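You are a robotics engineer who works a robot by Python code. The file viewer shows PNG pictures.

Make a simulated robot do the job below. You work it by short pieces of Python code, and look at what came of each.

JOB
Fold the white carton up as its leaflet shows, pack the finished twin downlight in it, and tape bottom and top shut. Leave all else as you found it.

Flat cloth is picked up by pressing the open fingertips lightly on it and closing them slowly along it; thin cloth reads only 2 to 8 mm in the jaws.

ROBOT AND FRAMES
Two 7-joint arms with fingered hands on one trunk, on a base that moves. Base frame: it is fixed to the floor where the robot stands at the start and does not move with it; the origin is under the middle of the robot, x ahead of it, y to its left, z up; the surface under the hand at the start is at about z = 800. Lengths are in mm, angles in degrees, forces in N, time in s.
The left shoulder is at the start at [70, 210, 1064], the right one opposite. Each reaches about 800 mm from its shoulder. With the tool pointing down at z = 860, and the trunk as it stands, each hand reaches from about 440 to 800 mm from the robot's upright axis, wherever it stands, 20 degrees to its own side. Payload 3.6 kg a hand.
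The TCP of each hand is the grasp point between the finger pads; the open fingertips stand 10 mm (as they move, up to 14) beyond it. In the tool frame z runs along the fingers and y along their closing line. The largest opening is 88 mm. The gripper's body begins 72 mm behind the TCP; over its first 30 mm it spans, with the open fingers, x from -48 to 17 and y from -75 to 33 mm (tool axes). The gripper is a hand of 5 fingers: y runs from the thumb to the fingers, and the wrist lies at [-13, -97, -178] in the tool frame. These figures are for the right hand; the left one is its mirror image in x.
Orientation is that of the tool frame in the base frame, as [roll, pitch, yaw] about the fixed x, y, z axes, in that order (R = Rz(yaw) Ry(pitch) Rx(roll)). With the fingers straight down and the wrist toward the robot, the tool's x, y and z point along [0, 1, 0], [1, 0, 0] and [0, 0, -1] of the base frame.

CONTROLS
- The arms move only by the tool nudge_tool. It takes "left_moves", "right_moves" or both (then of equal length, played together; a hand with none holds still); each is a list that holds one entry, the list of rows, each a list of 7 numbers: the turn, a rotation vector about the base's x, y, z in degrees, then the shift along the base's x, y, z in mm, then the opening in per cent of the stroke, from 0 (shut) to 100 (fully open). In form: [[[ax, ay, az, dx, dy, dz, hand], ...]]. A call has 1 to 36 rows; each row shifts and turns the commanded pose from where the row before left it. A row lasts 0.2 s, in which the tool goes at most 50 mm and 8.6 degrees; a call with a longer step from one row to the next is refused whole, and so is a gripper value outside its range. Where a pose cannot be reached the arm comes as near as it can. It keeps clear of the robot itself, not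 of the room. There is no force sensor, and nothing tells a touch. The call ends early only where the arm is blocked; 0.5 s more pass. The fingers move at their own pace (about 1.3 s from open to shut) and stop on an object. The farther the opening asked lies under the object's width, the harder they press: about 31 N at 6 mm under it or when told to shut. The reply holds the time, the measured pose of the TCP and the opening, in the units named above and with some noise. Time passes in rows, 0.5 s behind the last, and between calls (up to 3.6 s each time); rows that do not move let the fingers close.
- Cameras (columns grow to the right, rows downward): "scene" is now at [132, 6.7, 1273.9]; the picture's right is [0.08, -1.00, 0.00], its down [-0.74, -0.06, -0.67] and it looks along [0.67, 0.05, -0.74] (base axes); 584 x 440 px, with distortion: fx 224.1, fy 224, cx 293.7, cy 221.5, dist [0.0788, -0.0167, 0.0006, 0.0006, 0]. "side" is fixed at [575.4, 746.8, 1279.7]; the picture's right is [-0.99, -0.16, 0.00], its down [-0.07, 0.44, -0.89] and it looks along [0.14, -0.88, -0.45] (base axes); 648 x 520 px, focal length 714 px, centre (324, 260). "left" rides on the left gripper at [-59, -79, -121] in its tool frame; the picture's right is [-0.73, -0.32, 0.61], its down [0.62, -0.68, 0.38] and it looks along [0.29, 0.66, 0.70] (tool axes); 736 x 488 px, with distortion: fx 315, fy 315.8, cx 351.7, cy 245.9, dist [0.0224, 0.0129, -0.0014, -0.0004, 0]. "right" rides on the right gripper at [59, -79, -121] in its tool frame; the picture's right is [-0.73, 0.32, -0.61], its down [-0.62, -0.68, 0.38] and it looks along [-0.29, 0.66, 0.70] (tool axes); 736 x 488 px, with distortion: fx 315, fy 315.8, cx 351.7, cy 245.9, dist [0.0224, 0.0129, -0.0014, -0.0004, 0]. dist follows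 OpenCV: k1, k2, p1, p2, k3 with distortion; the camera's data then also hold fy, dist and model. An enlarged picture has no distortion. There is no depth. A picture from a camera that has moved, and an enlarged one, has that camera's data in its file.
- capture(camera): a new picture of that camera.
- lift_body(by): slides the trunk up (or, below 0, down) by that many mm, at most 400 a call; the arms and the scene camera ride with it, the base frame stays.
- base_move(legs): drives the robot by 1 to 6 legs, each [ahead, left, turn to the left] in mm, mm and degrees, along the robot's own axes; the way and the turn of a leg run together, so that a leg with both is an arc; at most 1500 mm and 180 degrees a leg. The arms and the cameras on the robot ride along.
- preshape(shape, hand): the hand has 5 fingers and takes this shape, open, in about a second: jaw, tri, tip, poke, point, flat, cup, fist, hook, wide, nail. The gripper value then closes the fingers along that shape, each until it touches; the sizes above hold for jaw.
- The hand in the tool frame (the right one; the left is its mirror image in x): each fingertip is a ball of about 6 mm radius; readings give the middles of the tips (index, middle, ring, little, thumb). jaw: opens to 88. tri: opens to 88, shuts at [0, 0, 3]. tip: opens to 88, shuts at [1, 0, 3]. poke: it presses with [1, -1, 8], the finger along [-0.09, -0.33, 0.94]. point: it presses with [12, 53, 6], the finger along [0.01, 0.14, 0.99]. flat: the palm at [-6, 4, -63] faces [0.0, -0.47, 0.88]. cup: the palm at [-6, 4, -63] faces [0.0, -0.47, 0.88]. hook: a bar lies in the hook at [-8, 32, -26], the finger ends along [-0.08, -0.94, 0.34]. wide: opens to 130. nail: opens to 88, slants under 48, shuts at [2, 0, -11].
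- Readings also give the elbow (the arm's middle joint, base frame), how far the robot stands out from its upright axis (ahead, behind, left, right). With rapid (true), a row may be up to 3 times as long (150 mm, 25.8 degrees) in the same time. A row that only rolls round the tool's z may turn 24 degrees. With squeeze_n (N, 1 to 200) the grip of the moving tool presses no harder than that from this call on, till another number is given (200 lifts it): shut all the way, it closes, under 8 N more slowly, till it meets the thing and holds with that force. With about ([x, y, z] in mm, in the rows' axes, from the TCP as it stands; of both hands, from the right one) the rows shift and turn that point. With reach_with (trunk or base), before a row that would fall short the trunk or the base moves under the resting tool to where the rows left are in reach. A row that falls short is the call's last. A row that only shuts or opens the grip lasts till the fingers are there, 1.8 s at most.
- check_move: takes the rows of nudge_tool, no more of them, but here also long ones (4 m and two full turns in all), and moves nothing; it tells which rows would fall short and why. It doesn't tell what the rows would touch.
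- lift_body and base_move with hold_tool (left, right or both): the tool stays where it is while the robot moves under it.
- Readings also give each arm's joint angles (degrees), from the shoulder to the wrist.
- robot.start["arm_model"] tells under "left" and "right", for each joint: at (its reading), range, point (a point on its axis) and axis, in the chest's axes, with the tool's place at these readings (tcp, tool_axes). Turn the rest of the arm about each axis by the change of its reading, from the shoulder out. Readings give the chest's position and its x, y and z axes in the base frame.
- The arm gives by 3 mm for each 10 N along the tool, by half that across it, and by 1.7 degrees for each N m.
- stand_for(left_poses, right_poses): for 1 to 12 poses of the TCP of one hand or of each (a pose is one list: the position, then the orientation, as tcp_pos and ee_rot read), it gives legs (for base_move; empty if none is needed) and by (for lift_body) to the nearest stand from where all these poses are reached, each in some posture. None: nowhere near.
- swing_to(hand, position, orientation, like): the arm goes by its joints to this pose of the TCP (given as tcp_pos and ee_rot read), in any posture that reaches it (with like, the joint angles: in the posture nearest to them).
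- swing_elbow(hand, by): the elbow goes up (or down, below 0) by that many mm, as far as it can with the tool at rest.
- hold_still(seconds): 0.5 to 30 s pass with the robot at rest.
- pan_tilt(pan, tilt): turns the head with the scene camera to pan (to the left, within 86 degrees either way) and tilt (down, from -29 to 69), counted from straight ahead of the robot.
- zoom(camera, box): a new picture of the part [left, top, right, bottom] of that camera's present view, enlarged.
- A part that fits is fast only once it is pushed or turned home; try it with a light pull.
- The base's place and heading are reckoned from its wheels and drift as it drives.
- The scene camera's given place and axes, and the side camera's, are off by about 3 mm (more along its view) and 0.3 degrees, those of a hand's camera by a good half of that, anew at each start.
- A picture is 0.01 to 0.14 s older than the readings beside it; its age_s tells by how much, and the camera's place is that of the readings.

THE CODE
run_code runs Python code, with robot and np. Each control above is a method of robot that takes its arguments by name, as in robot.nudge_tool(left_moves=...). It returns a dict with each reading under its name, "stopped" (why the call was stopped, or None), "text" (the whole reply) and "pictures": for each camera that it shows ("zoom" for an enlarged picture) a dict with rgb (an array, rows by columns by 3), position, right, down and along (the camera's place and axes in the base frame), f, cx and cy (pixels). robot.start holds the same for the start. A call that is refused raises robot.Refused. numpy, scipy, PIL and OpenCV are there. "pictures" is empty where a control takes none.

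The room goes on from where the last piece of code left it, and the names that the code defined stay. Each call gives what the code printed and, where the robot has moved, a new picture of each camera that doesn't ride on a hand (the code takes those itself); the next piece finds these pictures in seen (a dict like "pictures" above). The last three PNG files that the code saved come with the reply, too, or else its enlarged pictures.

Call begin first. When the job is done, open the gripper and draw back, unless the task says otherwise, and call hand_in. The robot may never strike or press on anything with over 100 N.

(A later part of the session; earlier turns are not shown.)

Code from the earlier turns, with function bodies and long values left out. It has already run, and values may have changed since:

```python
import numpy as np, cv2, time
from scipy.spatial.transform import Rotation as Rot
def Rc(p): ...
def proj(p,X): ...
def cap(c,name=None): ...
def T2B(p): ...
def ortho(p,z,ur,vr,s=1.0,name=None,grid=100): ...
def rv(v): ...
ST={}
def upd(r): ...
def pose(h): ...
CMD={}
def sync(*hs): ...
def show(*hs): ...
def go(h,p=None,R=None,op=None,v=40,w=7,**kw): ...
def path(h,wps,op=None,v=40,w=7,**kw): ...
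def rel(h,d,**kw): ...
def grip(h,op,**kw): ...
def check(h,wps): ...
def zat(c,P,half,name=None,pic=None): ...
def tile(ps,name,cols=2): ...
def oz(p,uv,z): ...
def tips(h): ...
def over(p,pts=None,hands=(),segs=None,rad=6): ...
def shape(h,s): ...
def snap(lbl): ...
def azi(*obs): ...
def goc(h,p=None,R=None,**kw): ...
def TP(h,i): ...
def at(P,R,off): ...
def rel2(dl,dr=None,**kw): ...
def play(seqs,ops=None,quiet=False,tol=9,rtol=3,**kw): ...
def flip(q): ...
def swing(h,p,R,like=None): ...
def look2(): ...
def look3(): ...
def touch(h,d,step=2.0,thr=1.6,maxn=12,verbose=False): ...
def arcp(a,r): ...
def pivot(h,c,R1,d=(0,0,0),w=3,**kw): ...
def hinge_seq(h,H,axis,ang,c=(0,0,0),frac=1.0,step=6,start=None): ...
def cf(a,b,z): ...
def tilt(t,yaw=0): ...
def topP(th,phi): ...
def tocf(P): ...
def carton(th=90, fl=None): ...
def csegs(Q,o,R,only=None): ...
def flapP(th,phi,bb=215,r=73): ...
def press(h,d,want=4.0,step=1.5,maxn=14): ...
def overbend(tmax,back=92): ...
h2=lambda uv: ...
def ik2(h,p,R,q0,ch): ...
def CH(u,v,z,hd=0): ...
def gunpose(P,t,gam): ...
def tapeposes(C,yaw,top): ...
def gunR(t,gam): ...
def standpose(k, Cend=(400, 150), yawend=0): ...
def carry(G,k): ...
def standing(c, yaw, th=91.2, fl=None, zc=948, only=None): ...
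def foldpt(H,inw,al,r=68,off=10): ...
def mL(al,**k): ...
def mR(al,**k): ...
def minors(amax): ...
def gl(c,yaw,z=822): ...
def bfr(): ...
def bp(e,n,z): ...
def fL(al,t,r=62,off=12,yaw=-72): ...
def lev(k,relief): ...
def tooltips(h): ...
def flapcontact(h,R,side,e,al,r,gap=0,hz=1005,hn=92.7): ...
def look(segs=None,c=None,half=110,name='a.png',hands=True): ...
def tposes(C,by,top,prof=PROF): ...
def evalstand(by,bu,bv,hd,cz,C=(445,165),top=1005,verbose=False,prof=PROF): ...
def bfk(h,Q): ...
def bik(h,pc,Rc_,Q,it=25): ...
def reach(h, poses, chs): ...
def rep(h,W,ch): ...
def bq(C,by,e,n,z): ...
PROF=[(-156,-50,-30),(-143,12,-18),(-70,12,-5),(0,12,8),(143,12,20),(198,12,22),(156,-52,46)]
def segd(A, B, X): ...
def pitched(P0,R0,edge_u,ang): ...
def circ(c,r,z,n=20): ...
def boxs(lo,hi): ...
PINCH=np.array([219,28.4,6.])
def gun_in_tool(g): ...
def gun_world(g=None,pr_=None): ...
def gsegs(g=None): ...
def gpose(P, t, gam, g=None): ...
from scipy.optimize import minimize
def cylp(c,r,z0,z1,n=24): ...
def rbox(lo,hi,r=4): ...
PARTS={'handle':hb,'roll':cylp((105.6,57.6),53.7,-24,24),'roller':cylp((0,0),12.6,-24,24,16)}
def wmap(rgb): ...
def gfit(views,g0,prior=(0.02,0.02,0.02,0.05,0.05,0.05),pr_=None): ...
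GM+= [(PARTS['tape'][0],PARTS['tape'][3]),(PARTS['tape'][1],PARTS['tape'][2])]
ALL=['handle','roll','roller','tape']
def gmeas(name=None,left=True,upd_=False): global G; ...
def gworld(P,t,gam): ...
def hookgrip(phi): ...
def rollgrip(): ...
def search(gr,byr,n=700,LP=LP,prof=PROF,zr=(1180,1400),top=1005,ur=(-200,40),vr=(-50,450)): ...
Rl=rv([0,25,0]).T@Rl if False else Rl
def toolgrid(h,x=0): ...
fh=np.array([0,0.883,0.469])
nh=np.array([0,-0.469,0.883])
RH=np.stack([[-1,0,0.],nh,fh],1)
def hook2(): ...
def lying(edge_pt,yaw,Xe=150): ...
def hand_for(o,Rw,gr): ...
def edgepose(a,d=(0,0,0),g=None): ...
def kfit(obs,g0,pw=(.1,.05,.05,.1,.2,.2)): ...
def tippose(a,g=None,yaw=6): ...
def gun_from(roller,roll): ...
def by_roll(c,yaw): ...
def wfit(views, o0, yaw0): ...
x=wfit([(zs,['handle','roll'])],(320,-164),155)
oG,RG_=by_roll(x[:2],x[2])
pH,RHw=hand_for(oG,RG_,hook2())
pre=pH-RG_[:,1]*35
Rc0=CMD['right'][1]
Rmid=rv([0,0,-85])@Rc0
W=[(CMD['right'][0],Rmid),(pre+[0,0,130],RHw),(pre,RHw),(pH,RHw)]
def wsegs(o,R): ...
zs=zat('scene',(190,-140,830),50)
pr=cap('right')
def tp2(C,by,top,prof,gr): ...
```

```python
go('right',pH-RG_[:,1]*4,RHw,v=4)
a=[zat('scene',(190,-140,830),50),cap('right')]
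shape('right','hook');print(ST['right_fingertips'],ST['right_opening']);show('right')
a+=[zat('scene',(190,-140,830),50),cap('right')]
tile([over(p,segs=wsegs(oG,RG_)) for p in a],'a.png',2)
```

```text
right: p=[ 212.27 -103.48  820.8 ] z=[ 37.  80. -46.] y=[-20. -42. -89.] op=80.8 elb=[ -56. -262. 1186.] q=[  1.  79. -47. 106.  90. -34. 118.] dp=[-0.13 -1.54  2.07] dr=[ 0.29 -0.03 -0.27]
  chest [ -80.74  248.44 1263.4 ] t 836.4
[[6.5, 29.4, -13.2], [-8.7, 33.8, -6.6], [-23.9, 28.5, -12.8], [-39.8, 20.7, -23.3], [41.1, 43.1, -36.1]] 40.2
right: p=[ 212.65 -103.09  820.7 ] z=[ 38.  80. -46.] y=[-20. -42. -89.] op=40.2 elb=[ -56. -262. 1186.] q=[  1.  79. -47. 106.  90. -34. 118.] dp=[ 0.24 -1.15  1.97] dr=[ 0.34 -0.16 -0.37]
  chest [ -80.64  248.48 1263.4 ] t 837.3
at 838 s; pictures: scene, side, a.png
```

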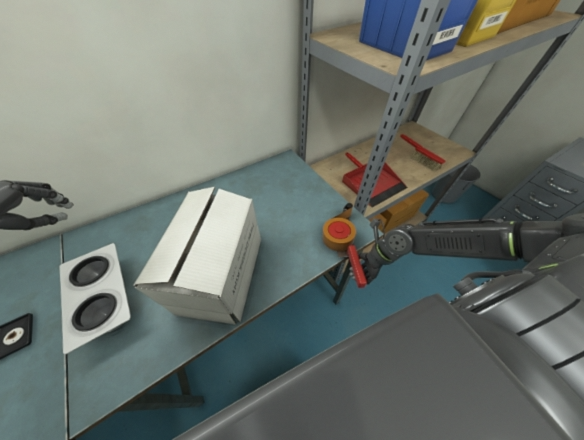

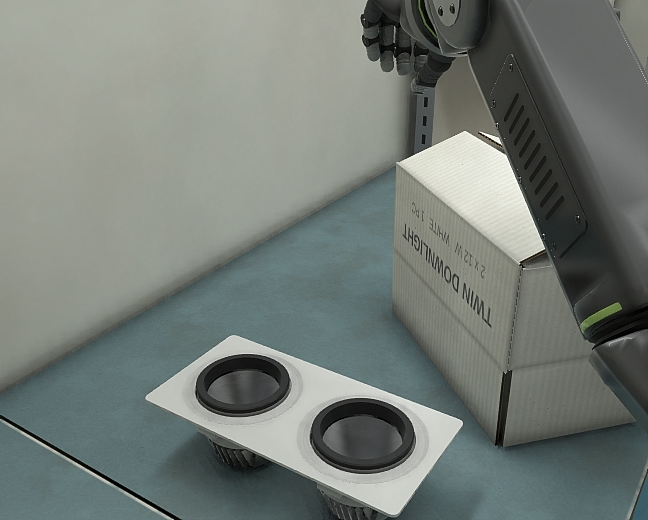

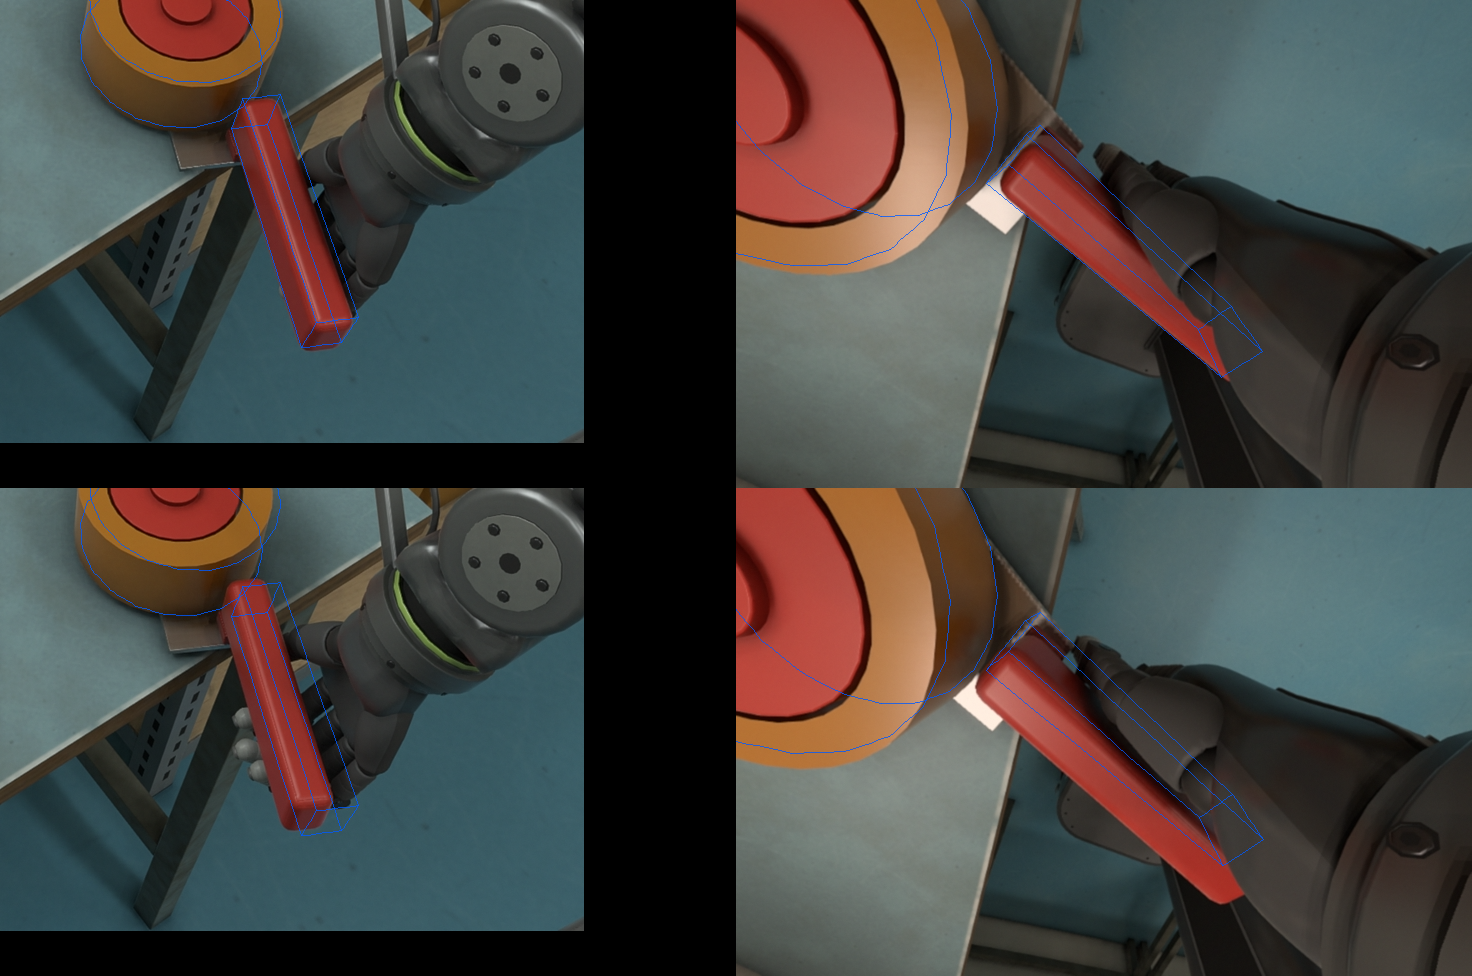

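```python
def gun_in_hand(o,Rw):
    p,R=pose('right');h=lambda X:(o+Rw@np.array(X,float)-p)@R
    for X in (180,225,290):
        t=h((X,28.4,2));d=t-np.array([0,14,-44]);print('  X',X,'x',round(t[0],1),'f',round(d@fh,1),'n',round(d@nh,1))
x=wfit([(a[2],['handle','roll']),(a[3],['handle','roll'])],x[:2],x[2]);print(x);oG,RG_=by_roll(x[:2],x[2]);gun_in_hand(oG,RG_)
for k in range(2):
    rel('right',RG_[:,1]*5,v=2,quiet=True)
    a=[zat('scene',(190,-140,830),50),cap('right')]
    x=wfit([(a[0],['handle','roll']),(a[1],['handle','roll'])],x[:2],x[2]);print(x);oG,RG_=by_roll(x[:2],x[2]);gun_in_hand(oG,RG_)
tile([over(p,segs=wsegs(oG,RG_)) for p in a],'a.png',2)
```

```text
[ 324.17 -162.22  152.6 ]
  X 180 x 50.6 f 1.8 n 13.1
  X 225 x 5.7 f 1.8 n 14.9
  X 290 x -59.3 f 1.8 n 17.4
[ 327.46 -160.24  150.87]
  X 180 x 52.0 f 0.7 n 12.3
  X 225 x 7.1 f 0.8 n 15.5
  X 290 x -57.7 f 0.8 n 20.0
[ 328.18 -158.99  149.18]
  X 180 x 49.6 f 1.7 n 11.6
  X 225 x 4.9 f 1.7 n 16.1
  X 290 x -59.8 f 1.7 n 22.5
at 840 s; pictures: scene, side, a.png
```

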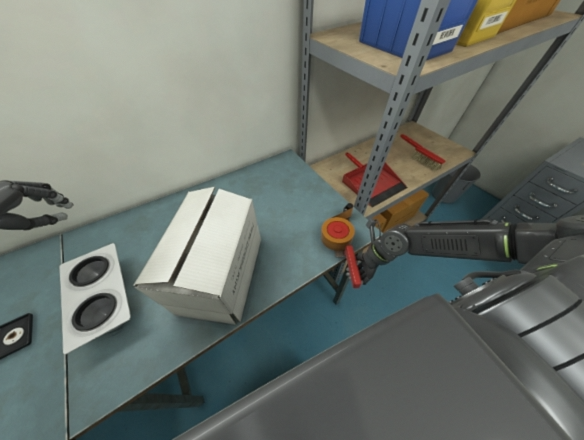

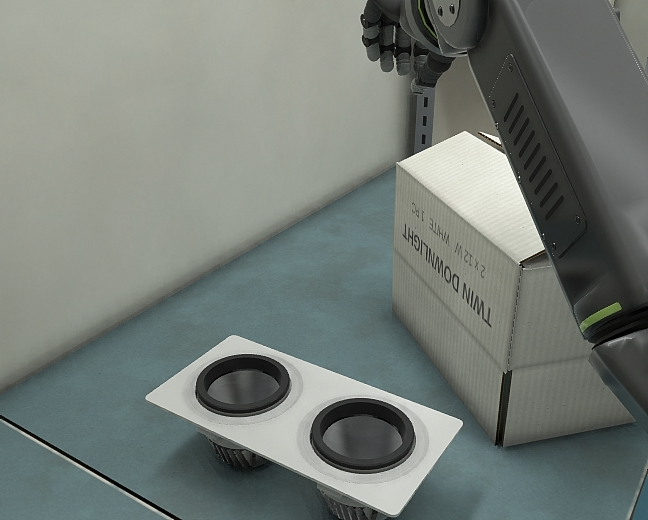

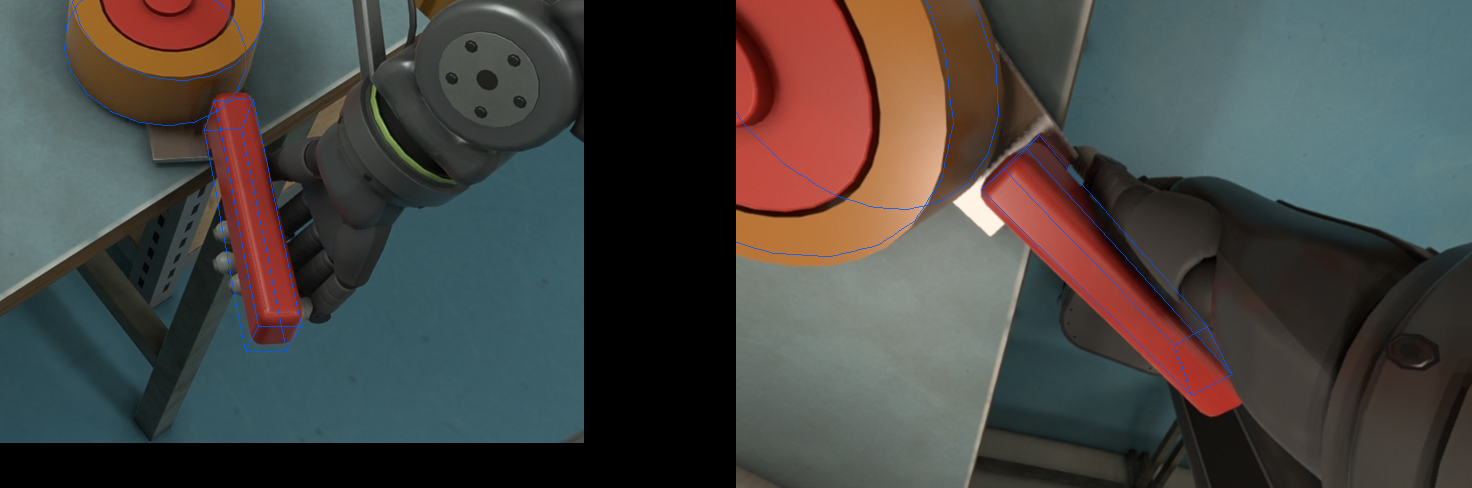

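```python
rel('right',RG_[:,0]*5+[0,0,-9]-RG_[:,1]*3,v=2,quiet=True)
def gm():
    global x,oG,RG_,a
    a=[zat('scene',(200,-130,830),60),cap('right')]
    x=wfit([(a[0],['handle','roll']),(a[1],['handle','roll'])],x[:2],x[2]);print(x);oG,RG_=by_roll(x[:2],x[2]);gun_in_hand(oG,RG_)
gm()
HC=np.array([-14,14,-44.])-fh*8+nh*5;HP=np.array([251,28.4,2.])
goc('right',*hand_for(oG,RG_,hook2()),v=2,w=1);gm()
tile([over(p,segs=wsegs(oG,RG_)) for p in a],'a.png',2)
```

```text
[ 326.83 -158.94  149.32]
  X 180 x 54.5 f -8.1 n 12.9
  X 225 x 9.8 f -8.1 n 17.4
  X 290 x -54.9 f -8.1 n 23.8
right: p=[219.26 -80.72 811.7 ] z=[ 46.  76. -47.] y=[-24. -40. -88.] op=40.2 elb=[ -57. -261. 1170.] q=[  0.  76. -48. 109.  77. -33. 135.] dp=[-0.29  1.53  0.97] dr=[ 0.01 -0.12 -0.32]
  chest [ -80.64  248.48 1263.4 ] t 844.9
[ 327.36 -157.12  145.98]
  X 180 x 56.2 f -7.0 n 10.4
  X 225 x 11.3 f -7.0 n 12.8
  X 290 x -53.6 f -7.2 n 16.2
at 845 s; pictures: scene, side, a.png
```

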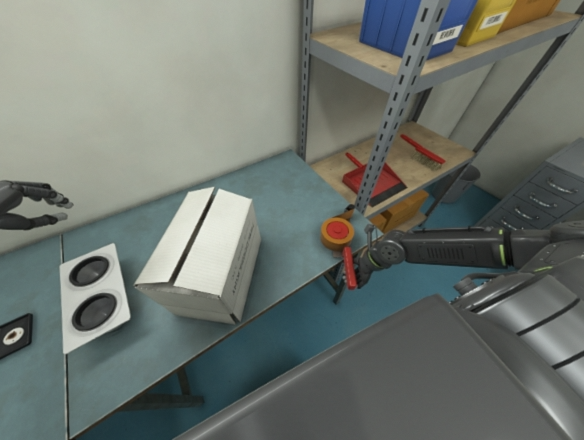

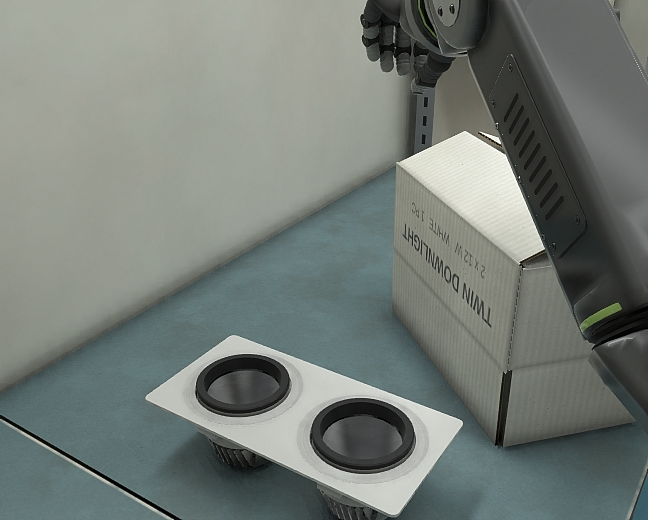

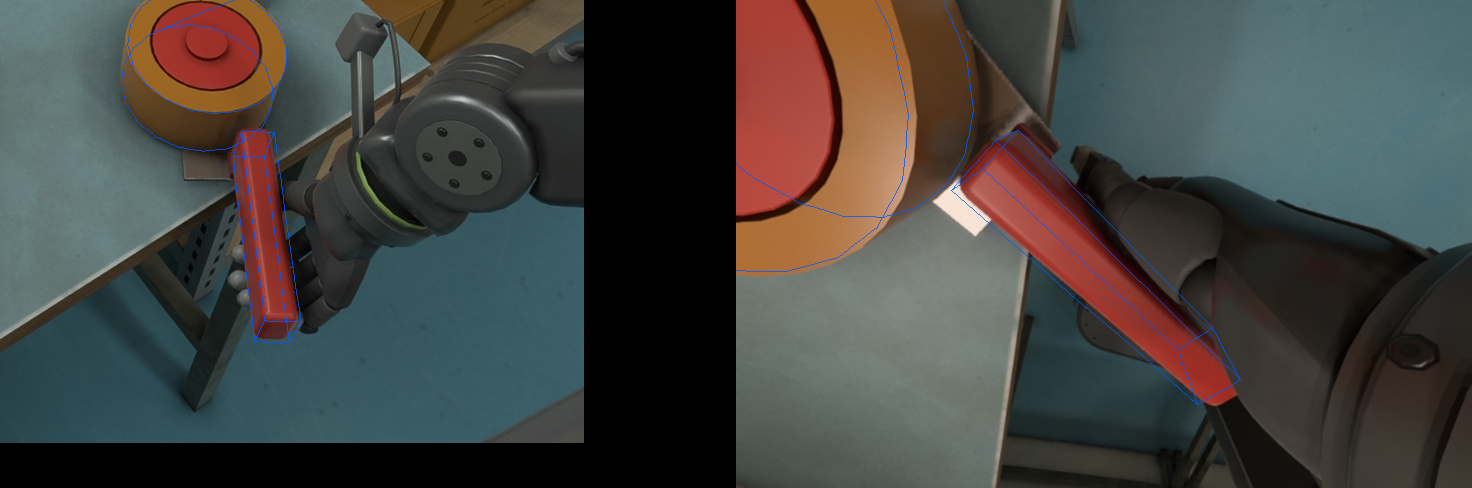

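```python
p,R=CMD['right'];c_tool=np.array([20,14,-44.])-fh*7
sgn=1 if (rv([0,0,5])@R@np.array([-60,0,0.])-R@np.array([-60,0,0.]))@RG_[:,1]>0 else -1
pivot('right',c_tool,rv([0,0,sgn*12])@R,w=1.5);gm()
b=[over(p,segs=wsegs(oG,RG_)) for p in a]
grip('right',60,quiet=True);print(ST['right_fingertips'],ST['right_opening'])
grip('right',0);print(ST['right_fingertips'],ST['right_opening'])
a=[zat('scene',(200,-130,830),60),cap('right')]
tile(b+[over(p,segs=wsegs(oG,RG_)) for p in a],'a.png',2)
```

```text
right: p=[229.46 -82.93 812.  ] z=[ 60.  64. -47.] y=[-32. -34. -88.] op=40.2 elb=[ -58. -259. 1165.] q=[ -2.  75. -46. 111.  64. -31. 157.] dp=[-0.2   1.64  1.27] dr=[-0.02  0.02 -0.42]
  chest [ -80.73  248.66 1263.4 ] t 847.0
[ 329.53 -157.    145.47]
  X 180 x 54.5 f -6.7 n 19.7
  X 225 x 10.0 f -6.7 n 13.0
  X 290 x -54.3 f -6.7 n 3.4
[[5.8, 15.2, -22.1], [-8.7, 15.1, -17.9], [-23.4, 10.5, -21.6], [-39.0, 12.1, -29.1], [40.8, 40.6, -34.9]] 28.4
right: p=[229.81 -82.99 811.9 ] z=[ 60.  65. -47.] y=[-32. -34. -88.] op=18.2 elb=[ -63. -260. 1163.] q=[ -2.  75. -46. 111.  64. -30. 157.] dp=[0.16 1.58 1.17] dr=[-0.02  0.02 -0.32]
  chest [ -80.42  248.47 1263.4 ] t 848.7
[[6.9, 7.9, -30.0], [-8.9, 5.9, -30.0], [-23.9, 4.5, -31.1], [-38.1, 5.8, -34.6], [37.8, 41.5, -34.9]] 18.2
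at 849 s; pictures: scene, side, a.png
```

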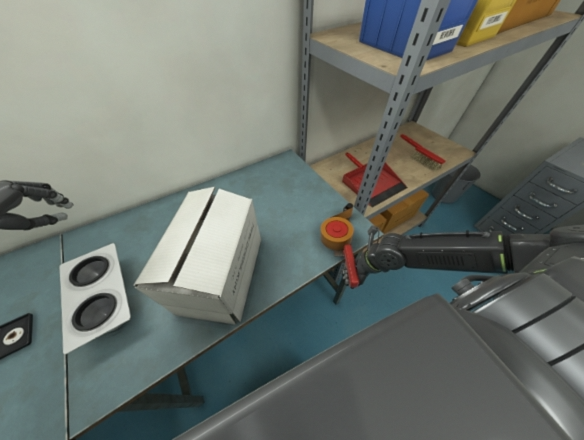

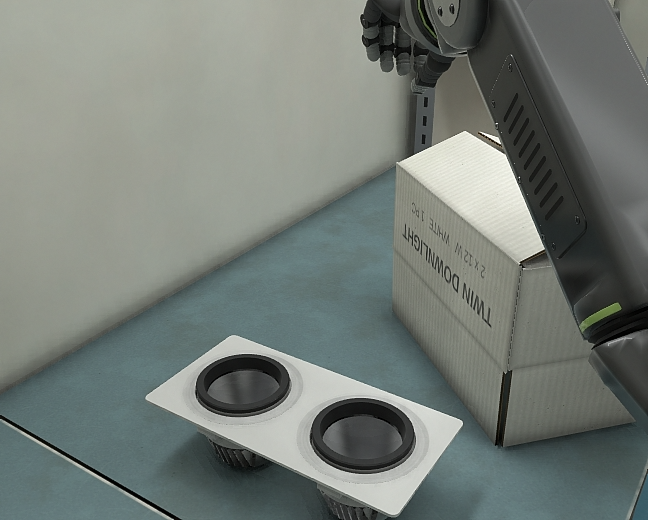

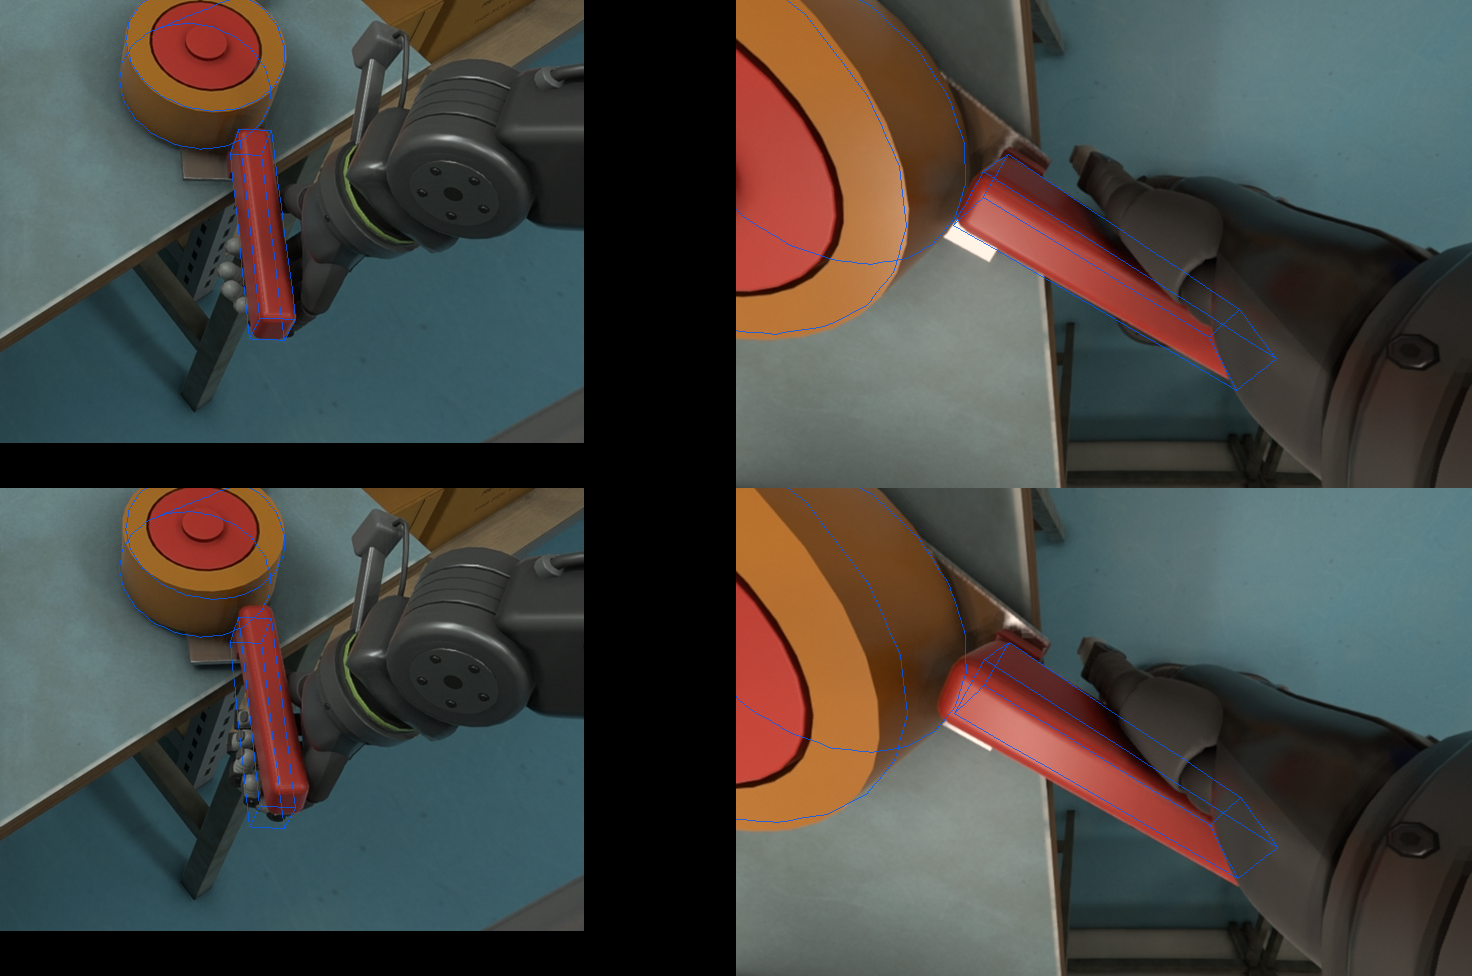

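```python
GB=[RH,np.array([245,28.4,2.])]
def gun_in_tool(g):
    # g: turns about the gun's own X, Y, Z; then the place of the handle point in the tool frame
    Rg=GB[0]@rv(g[:3]);return Rg,np.array(g[3:6],float)-Rg@GB[1]
p,R=pose('right');Rg=R.T@RG_;G=np.r_[Rot.from_matrix(RH.T@Rg).as_rotvec(degrees=True),(oG+RG_@GB[1]-p)@R];print(G)
G=gfit([(a[0],['handle','roll']),(a[1],['handle','roll'])],G+np.r_[0,3,0,0,-8,-8],prior=[.005]*6);G=gfit([(a[0],['handle','roll']),(a[1],['handle','roll'])],G,prior=[.005]*6);print(G)
o,Rw=gun_world();print(o,Rw)
b=[over(p,segs=gsegs()) for p in a]
rel('right',(0,0,14),v=3)
a=[zat('scene',(250,-160,830),75),cap('right')]
g=gfit([(a[0],ALL),(a[1],['handle','roll'])],G,prior=[.005]*6);print(g,gun_world(g)[0]);print(ST['right_fingertips'])
tile(b+[over(p,segs=gsegs(g)) for p in a],'a.png',2)
```

```text
[ -0.03  -0.    -8.47 -10.17   3.35 -38.47]
[-48.84  26.28  -2.5   -3.43   9.04 -34.92]
[ 385.13 -230.63  709.21] [[-0.81  0.56  0.19]
 [ 0.46  0.39  0.8 ]
 [ 0.37  0.73 -0.57]]
right: p=[229.57 -83.42 825.6 ] z=[ 60.  64. -47.] y=[-32. -35. -88.] op=10.2 elb=[ -60. -260. 1174.] q=[ -3.  78. -45. 114.  64. -31. 159.] dp=[-0.08  1.14  0.87] dr=[-0.23  0.08 -0.32]
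  chest [ -80.46  248.56 1263.4 ] t 850.3
[-44.59  28.28  -1.8    0.3   -2.61 -35.47] [ 385.   -230.73  725.13]
[[6.1, 4.2, -34.4], [-7.6, 2.3, -36.0], [-23.1, -2.4, -39.6], [-36.5, 1.8, -41.3], [42.1, 39.2, -35.3]]
at 850 s; pictures: scene, side, a.png
```

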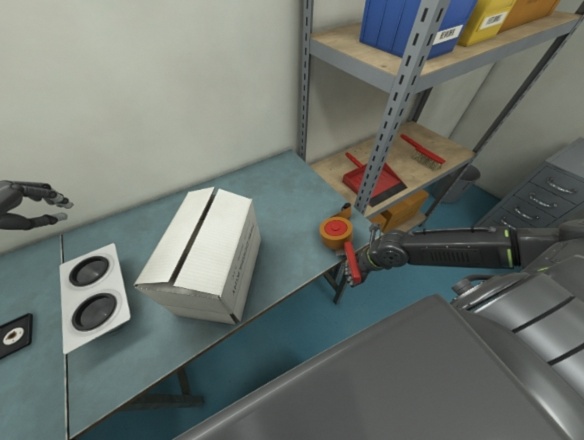

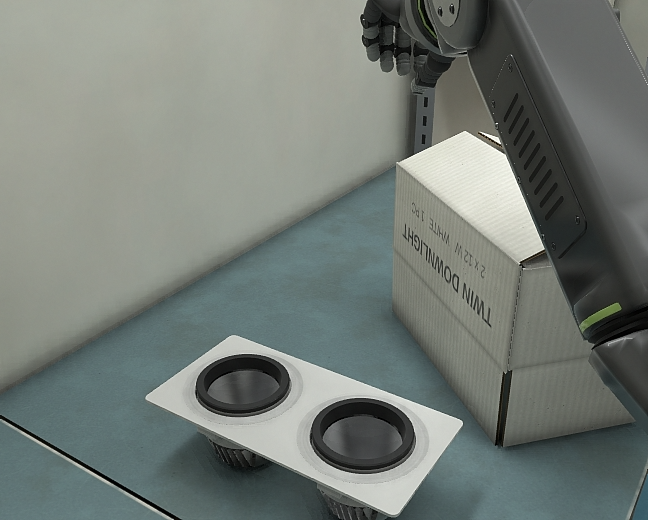

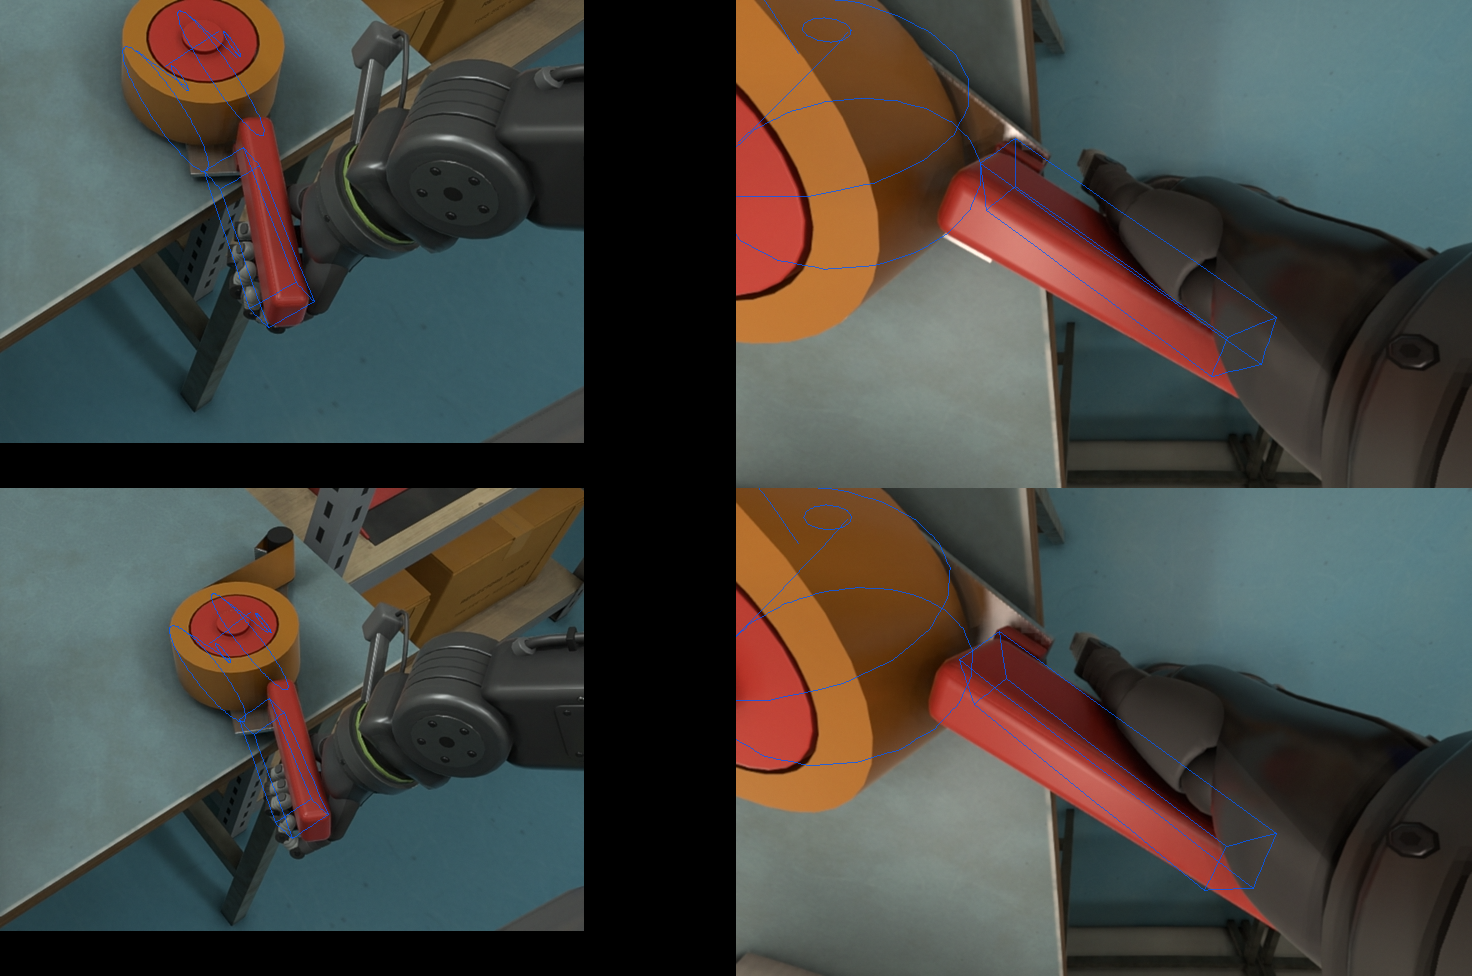

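```python
rel('right',(0,0,-14),v=3,quiet=True)
for o_ in (40,70,100): grip('right',o_,quiet=True)
rel('right',(0,0,-4),v=3,quiet=True);rel('right',-RG_[:,1]*8,v=3,quiet=True)
gm();b=[over(p,segs=wsegs(oG,RG_)) for p in a]
upd(robot.pan_tilt(pan=10,tilt=35))
go('left',(470,330,1250),Rl,v=20,w=5,quiet=True)
ims=[]
for s in ('fist','poke','point'):
    shape('left',s);print(s,'open',ST['left_opening'],np.array(ST['left_fingertips']).round().tolist())
    p,R=pose('left');ims.append(over(zat('scene',p+R@[0,0,-45],55),segs=toolgrid('left',-5)))
    grip('left',0,quiet=True);print('   0',ST['left_opening'],np.array(ST['left_fingertips']).round().tolist())
tile(b,'a.png',2);tile(ims,'b.png',3)
```

```text
[ 330.23 -156.58  144.45]
  X 180 x 51.5 f -10.6 n 29.8
  X 225 x 6.9 f -10.6 n 23.9
  X 290 x -57.5 f -10.6 n 15.4
fist open 0.2 [[-6.0, -4.0, -47.0], [8.0, -5.0, -45.0], [20.0, -7.0, -49.0], [32.0, -8.0, -51.0], [-18.0, 16.0, -16.0]]
   0 0.2 [[-5.0, -6.0, -48.0], [9.0, -6.0, -48.0], [21.0, -9.0, -53.0], [31.0, -7.0, -56.0], [-17.0, 14.0, -16.0]]
poke open 0.2 [[-0.0, 4.0, 4.0], [8.0, -3.0, -37.0], [20.0, -6.0, -41.0], [32.0, -7.0, -45.0], [-11.0, 2.0, -31.0]]
   0 0.2 [[-2.0, -2.0, 2.0], [8.0, -2.0, -40.0], [22.0, -5.0, -46.0], [31.0, -7.0, -52.0], [-6.0, -3.0, -34.0]]
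point open 0.2 [[-12.0, 55.0, -2.0], [8.0, -6.0, -45.0], [21.0, -8.0, -50.0], [30.0, -10.0, -50.0], [-16.0, 28.0, -23.0]]
   0 80.5 [[-10.0, 53.0, -0.0], [8.0, -6.0, -48.0], [21.0, -9.0, -53.0], [31.0, -8.0, -56.0], [-15.0, 26.0, -21.0]]
at 873 s; pictures: scene, side, a.png, b.png
```

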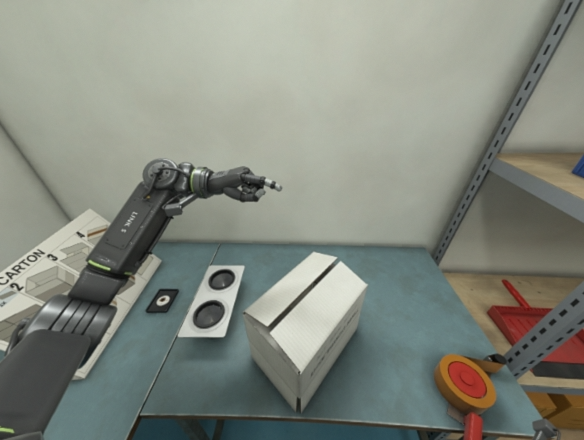

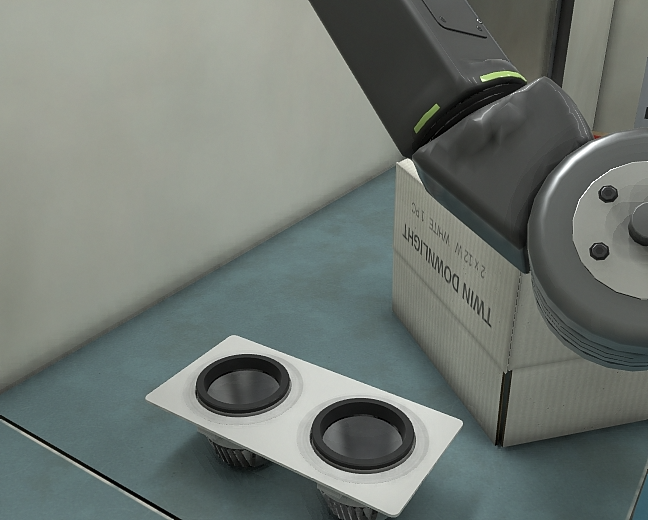

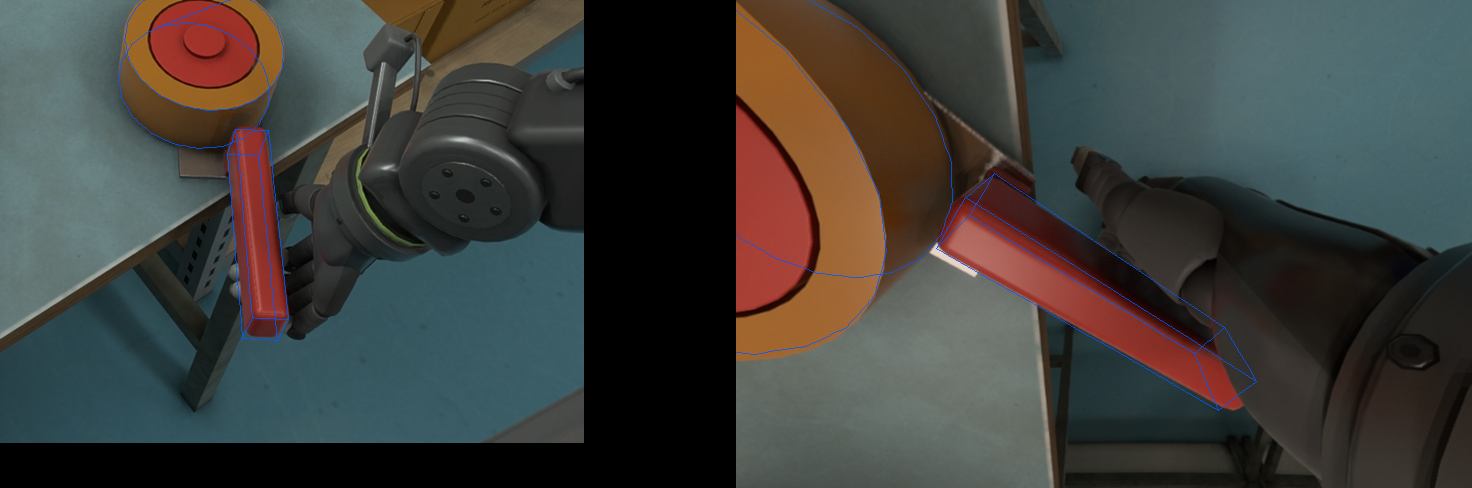

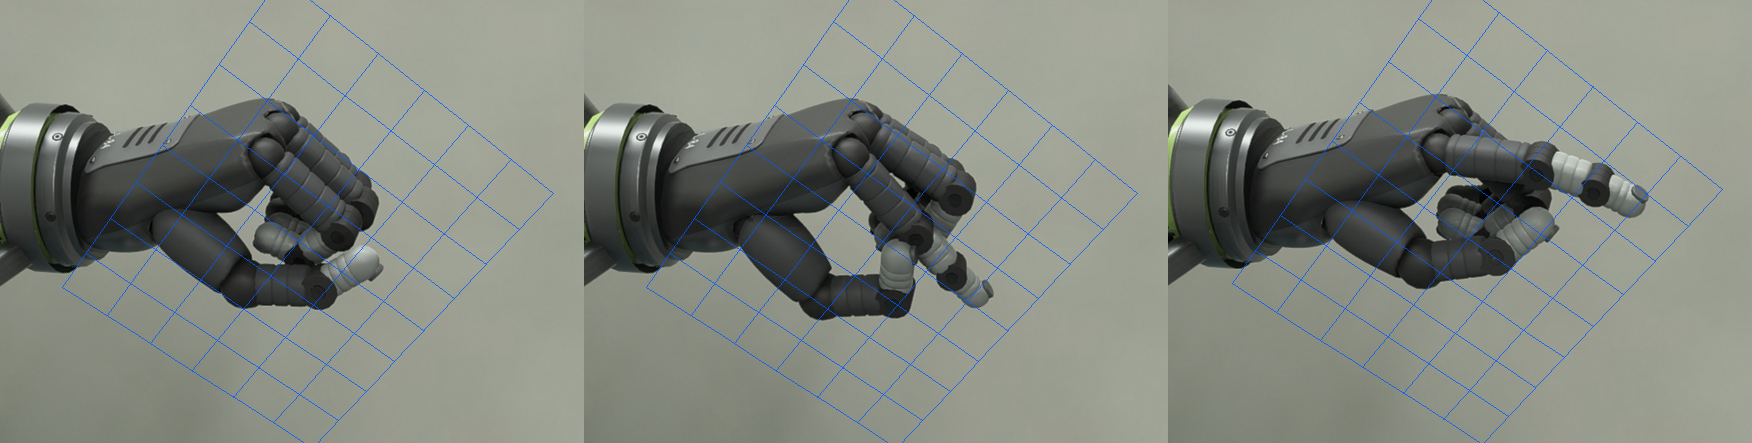

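```python
shape('left','jaw');go('left',(470,400,1230),tilt(35,-45),v=20,w=5,op=10,quiet=True)
upd(robot.pan_tilt(pan=-25,tilt=52))
rel('right',(0,0,-4),v=3,quiet=True);rel('right',-RG_[:,1]*85,v=10,quiet=True)
shape('right','jaw');sync('right')
HC=np.array([-14,3,-50.]);HP=np.array([226,28.4,2.])
pH,RHw=hand_for(oG,RG_,hook2())
goc('right',pH-RG_[:,1]*95,RHw,v=10,w=3,quiet=True)
goc('right',pH-RG_[:,1]*25,RHw,v=8)
def gun_in_hand(o,Rw):
    p,R=pose('right');h=lambda X:(o+Rw@np.array(X,float)-p)@R
    print('  handle in tool:',[h((X,28.4,2)).round(1).tolist() for X in (180,226,290)])
gm();tile([over(p,segs=wsegs(oG,RG_)) for p in a],'a.png',2)
```

```text
right: p=[ 238.52 -100.89  807.7 ] z=[ 51.  72. -47.] y=[-27. -38. -88.] op=79.8 elb=[ -55. -257. 1163.] q=[  2.  74. -46. 104.  79. -34. 135.] dp=[-0.11  0.86  1.5 ] dr=[-0.08 -0.07  0.15]
  chest [ -80.06  247.42 1265.5 ] t 889.7
[ 343.86 -146.9   157.81]
  handle in tool: [[46.8, -6.7, -28.4], [2.0, -1.8, -37.7], [-60.3, 5.0, -50.7]]
at 892 s; pictures: scene, side, a.png
```

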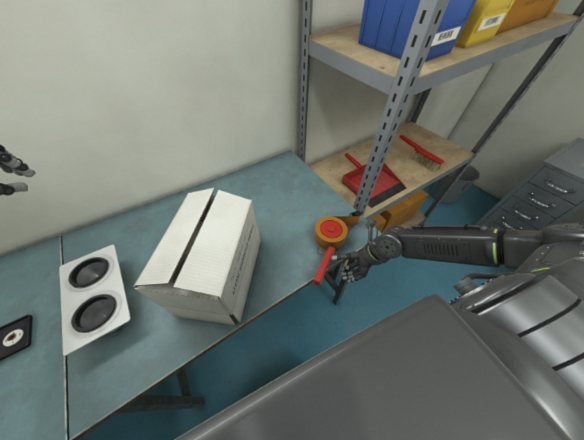

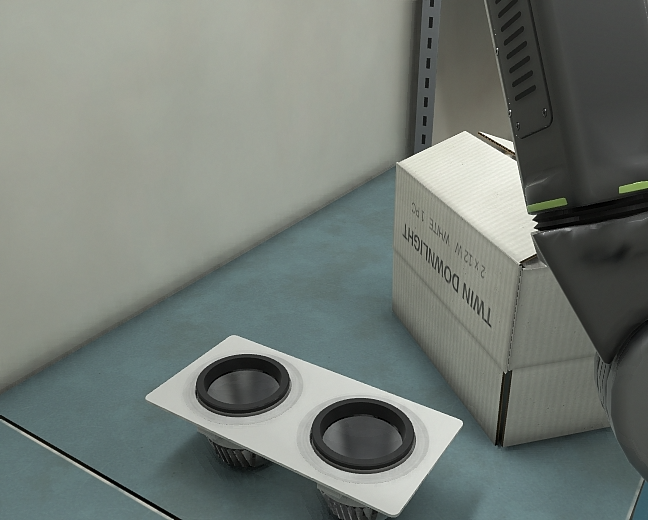

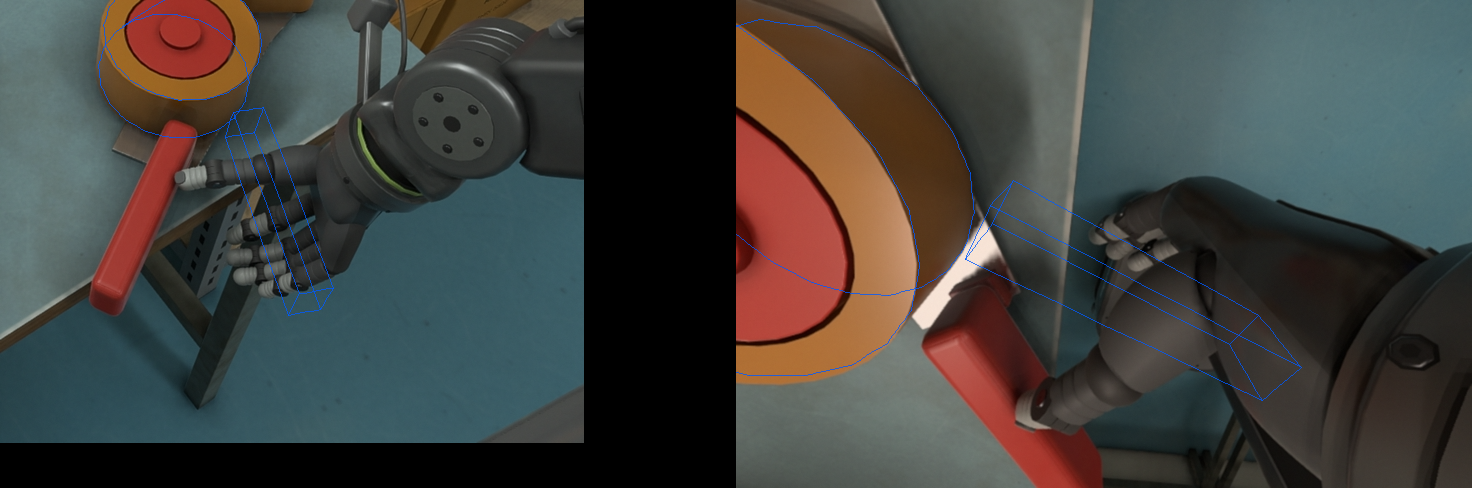

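```python
rel('right',-RG_[:,1]*0+np.array([-35,-35,0]),v=8,quiet=True)
rel('right',(0,0,140),v=15,quiet=True)
W=[((190,-150,965),Rmid),((230,-150,960),tilt(0,35))]
r=check('right',W)
if 'every row is in reach' in r['text']: path('right',W,v=20,w=6,op=65)
zs=zat('scene',(300,-120,830),80);tile([ortho(zs,855,(150,450),(-300,30),2,grid=50),ortho(zs,843,(150,450),(-300,30),2,grid=50)],'a.png',2)
```

```text
right every row is in reach
right fingertips at the last pose, as now bent (base frame): [[197.0, -217.0, 959.0], [201.0, -231.0, 958.0], [203.0, -245.0, 961.0], [204.0, -258.0, 977.0], [101.0, -241.0, 960.0]]
right: p=[ 232.2  -147.58  962.9 ] z=[  -1.   -0. -100.] y=[82. 57. -1.] op=57.8 elb=[  -9. -253. 1376.] q=[-19. 117. -28. 122.   3.   7.  77.] dp=[2.2  2.42 2.9 ] dr=[-0.01  0.36  0.  ]
  chest [ -79.61  247.41 1265.5 ] t 904.9
at 905 s; pictures: scene, side, a.png
```

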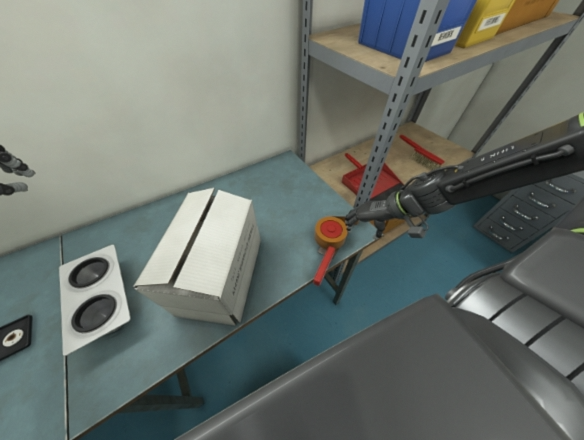

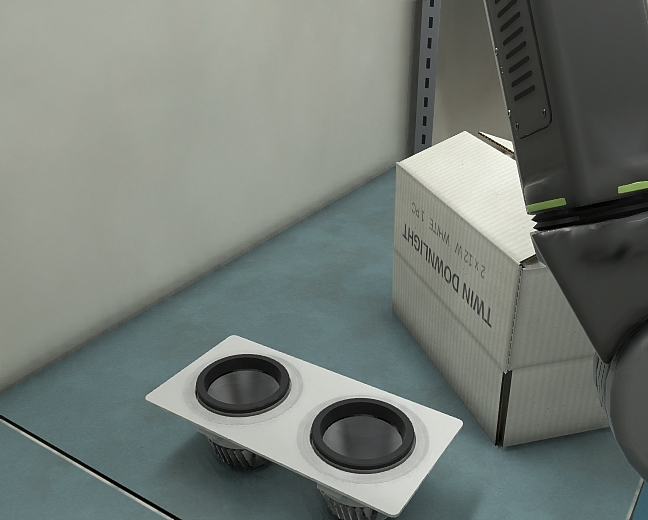

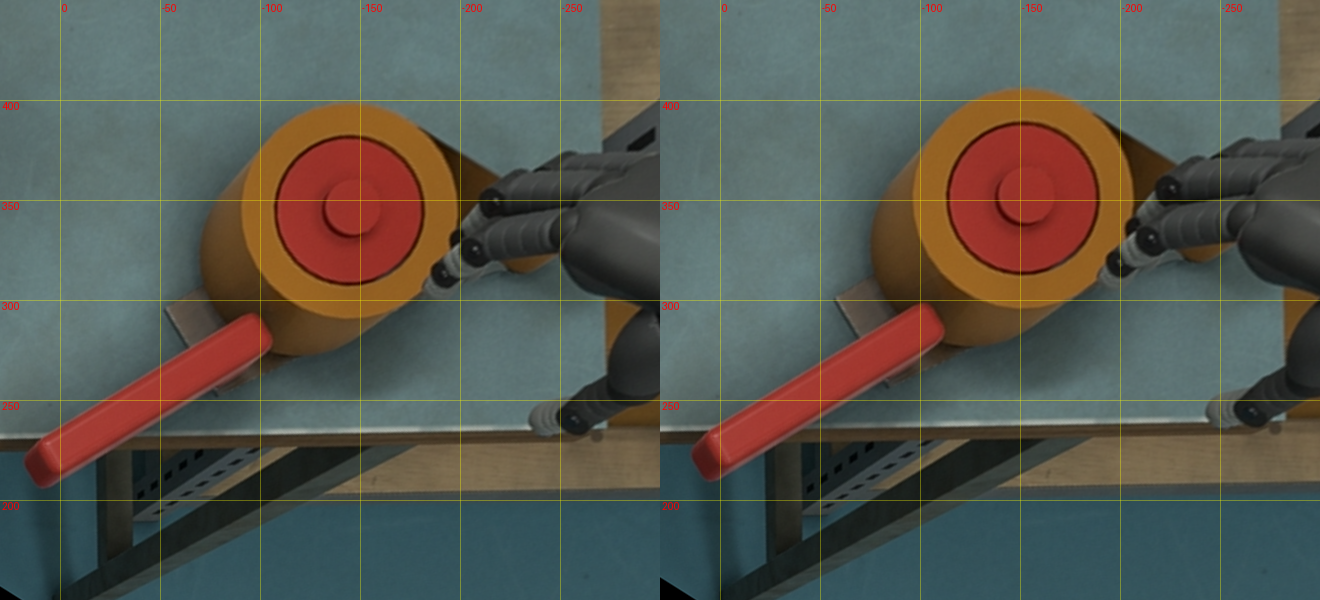

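```python
x=wfit([(zs,['handle','roll'])],(345,-145),121);print(x)
GP0=(rv([0,0,6.5]),np.array([0,-3,0.])-rv([0,0,6.5])@PINCH)
pg,Rg_=hand_for(*by_roll(x[:2],x[2]),GP0)
oF,RF=lying((252.5,-145),174,158);cF=(oF+RF@[105.6,57.6,0])[:2];print(cF)
W=[hand_for(*by_roll((x[:2]+cF)/2+[4,0],(x[2]+174)/2),GP0),hand_for(oF,RF,GP0)]
r=check('right',[(pg+[0,0,70],Rg_),(pg,Rg_)]+W)
if 'every row is in reach' in r['text']:
    go('right',pg+[0,0,70],Rg_,v=20,quiet=True);goc('right',pg+[0,0,1],Rg_,v=12,quiet=True);grip('right',0,quiet=True)
    path('right',W,v=8,w=3);grip('right',30,quiet=True);grip('right',60,quiet=True);rel('right',(0,0,80),v=10,quiet=True);rel('right',(-10,-60,60),v=15)
zs=zat('scene',(250,-140,830),80);x=wfit([(zs,['handle','roll'])],cF,170);print(x);oG,RG_=by_roll(x[:2],x[2]);tile([over(zs,segs=wsegs(oG,RG_))],'a.png',1)
```

```text
[ 345.76 -146.46  119.66]
[ 307.67 -121.44]
right every row is in reach
right fingertips at the last pose, as now bent (base frame): [[131.0, -169.0, 821.0], [144.0, -175.0, 822.0], [157.0, -180.0, 825.0], [169.0, -184.0, 836.0], [108.0, -234.0, 822.0]]
STOP/NOTE: None [] {'right hand out of reach, approached as far as the arm can': 'row 2 (row 2: joint 1 at its end (1 is at the shoulder); short by 7.0 mm and 0.0 degrees)'}
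right: p=[267.68 -58.19 880.  ] z=[  -0.    0. -100.] y=[81. 59. -0.] op=57.8 elb=[  94. -243. 1304.] q=[-66. 122.  11. 120. -28. -14. 112.] dp=[ 0.99  2.41 56.  ] dr=[ 0.18  0.26 -0.26]
  chest [ -79.67  248.26 1264.  ] t 907.7
Traceback (most recent call last):
  File "code153", line 8, in <module>
    go('right',pg+[0,0,70],Rg_,v=20,quiet=True);goc('right',pg+[0,0,1],Rg_,v=12,quiet=True);grip('right',0,quiet=True)
                                                ~~~^^^^^^^^^^^^^^^^^^^^^^^^^^^^^^^^^^^^^^^^
  File "code19", line 12, in goc
    go(h,p,R,quiet=True,**kw);sync(h);kw.pop('op',None);return go(h,p,R,quiet=q,**kw)
    ~~^^^^^^^^^^^^^^^^^^^^^^^
  File "code8", line 35, in go
    return play({h:mkseq(h,[(p,R)],v,w)},None if op is None else {h:op},**kw)
  File "code25", line 17, in play
    sync(*seqs);raise RuntimeError('stopped or off course')
                ^^^^^^^^^^^^^^^^^^^^^^^^^^^^^^^^^^^^^^^^^^^
RuntimeError: stopped or off course
at 908 s; pictures: scene, side
```

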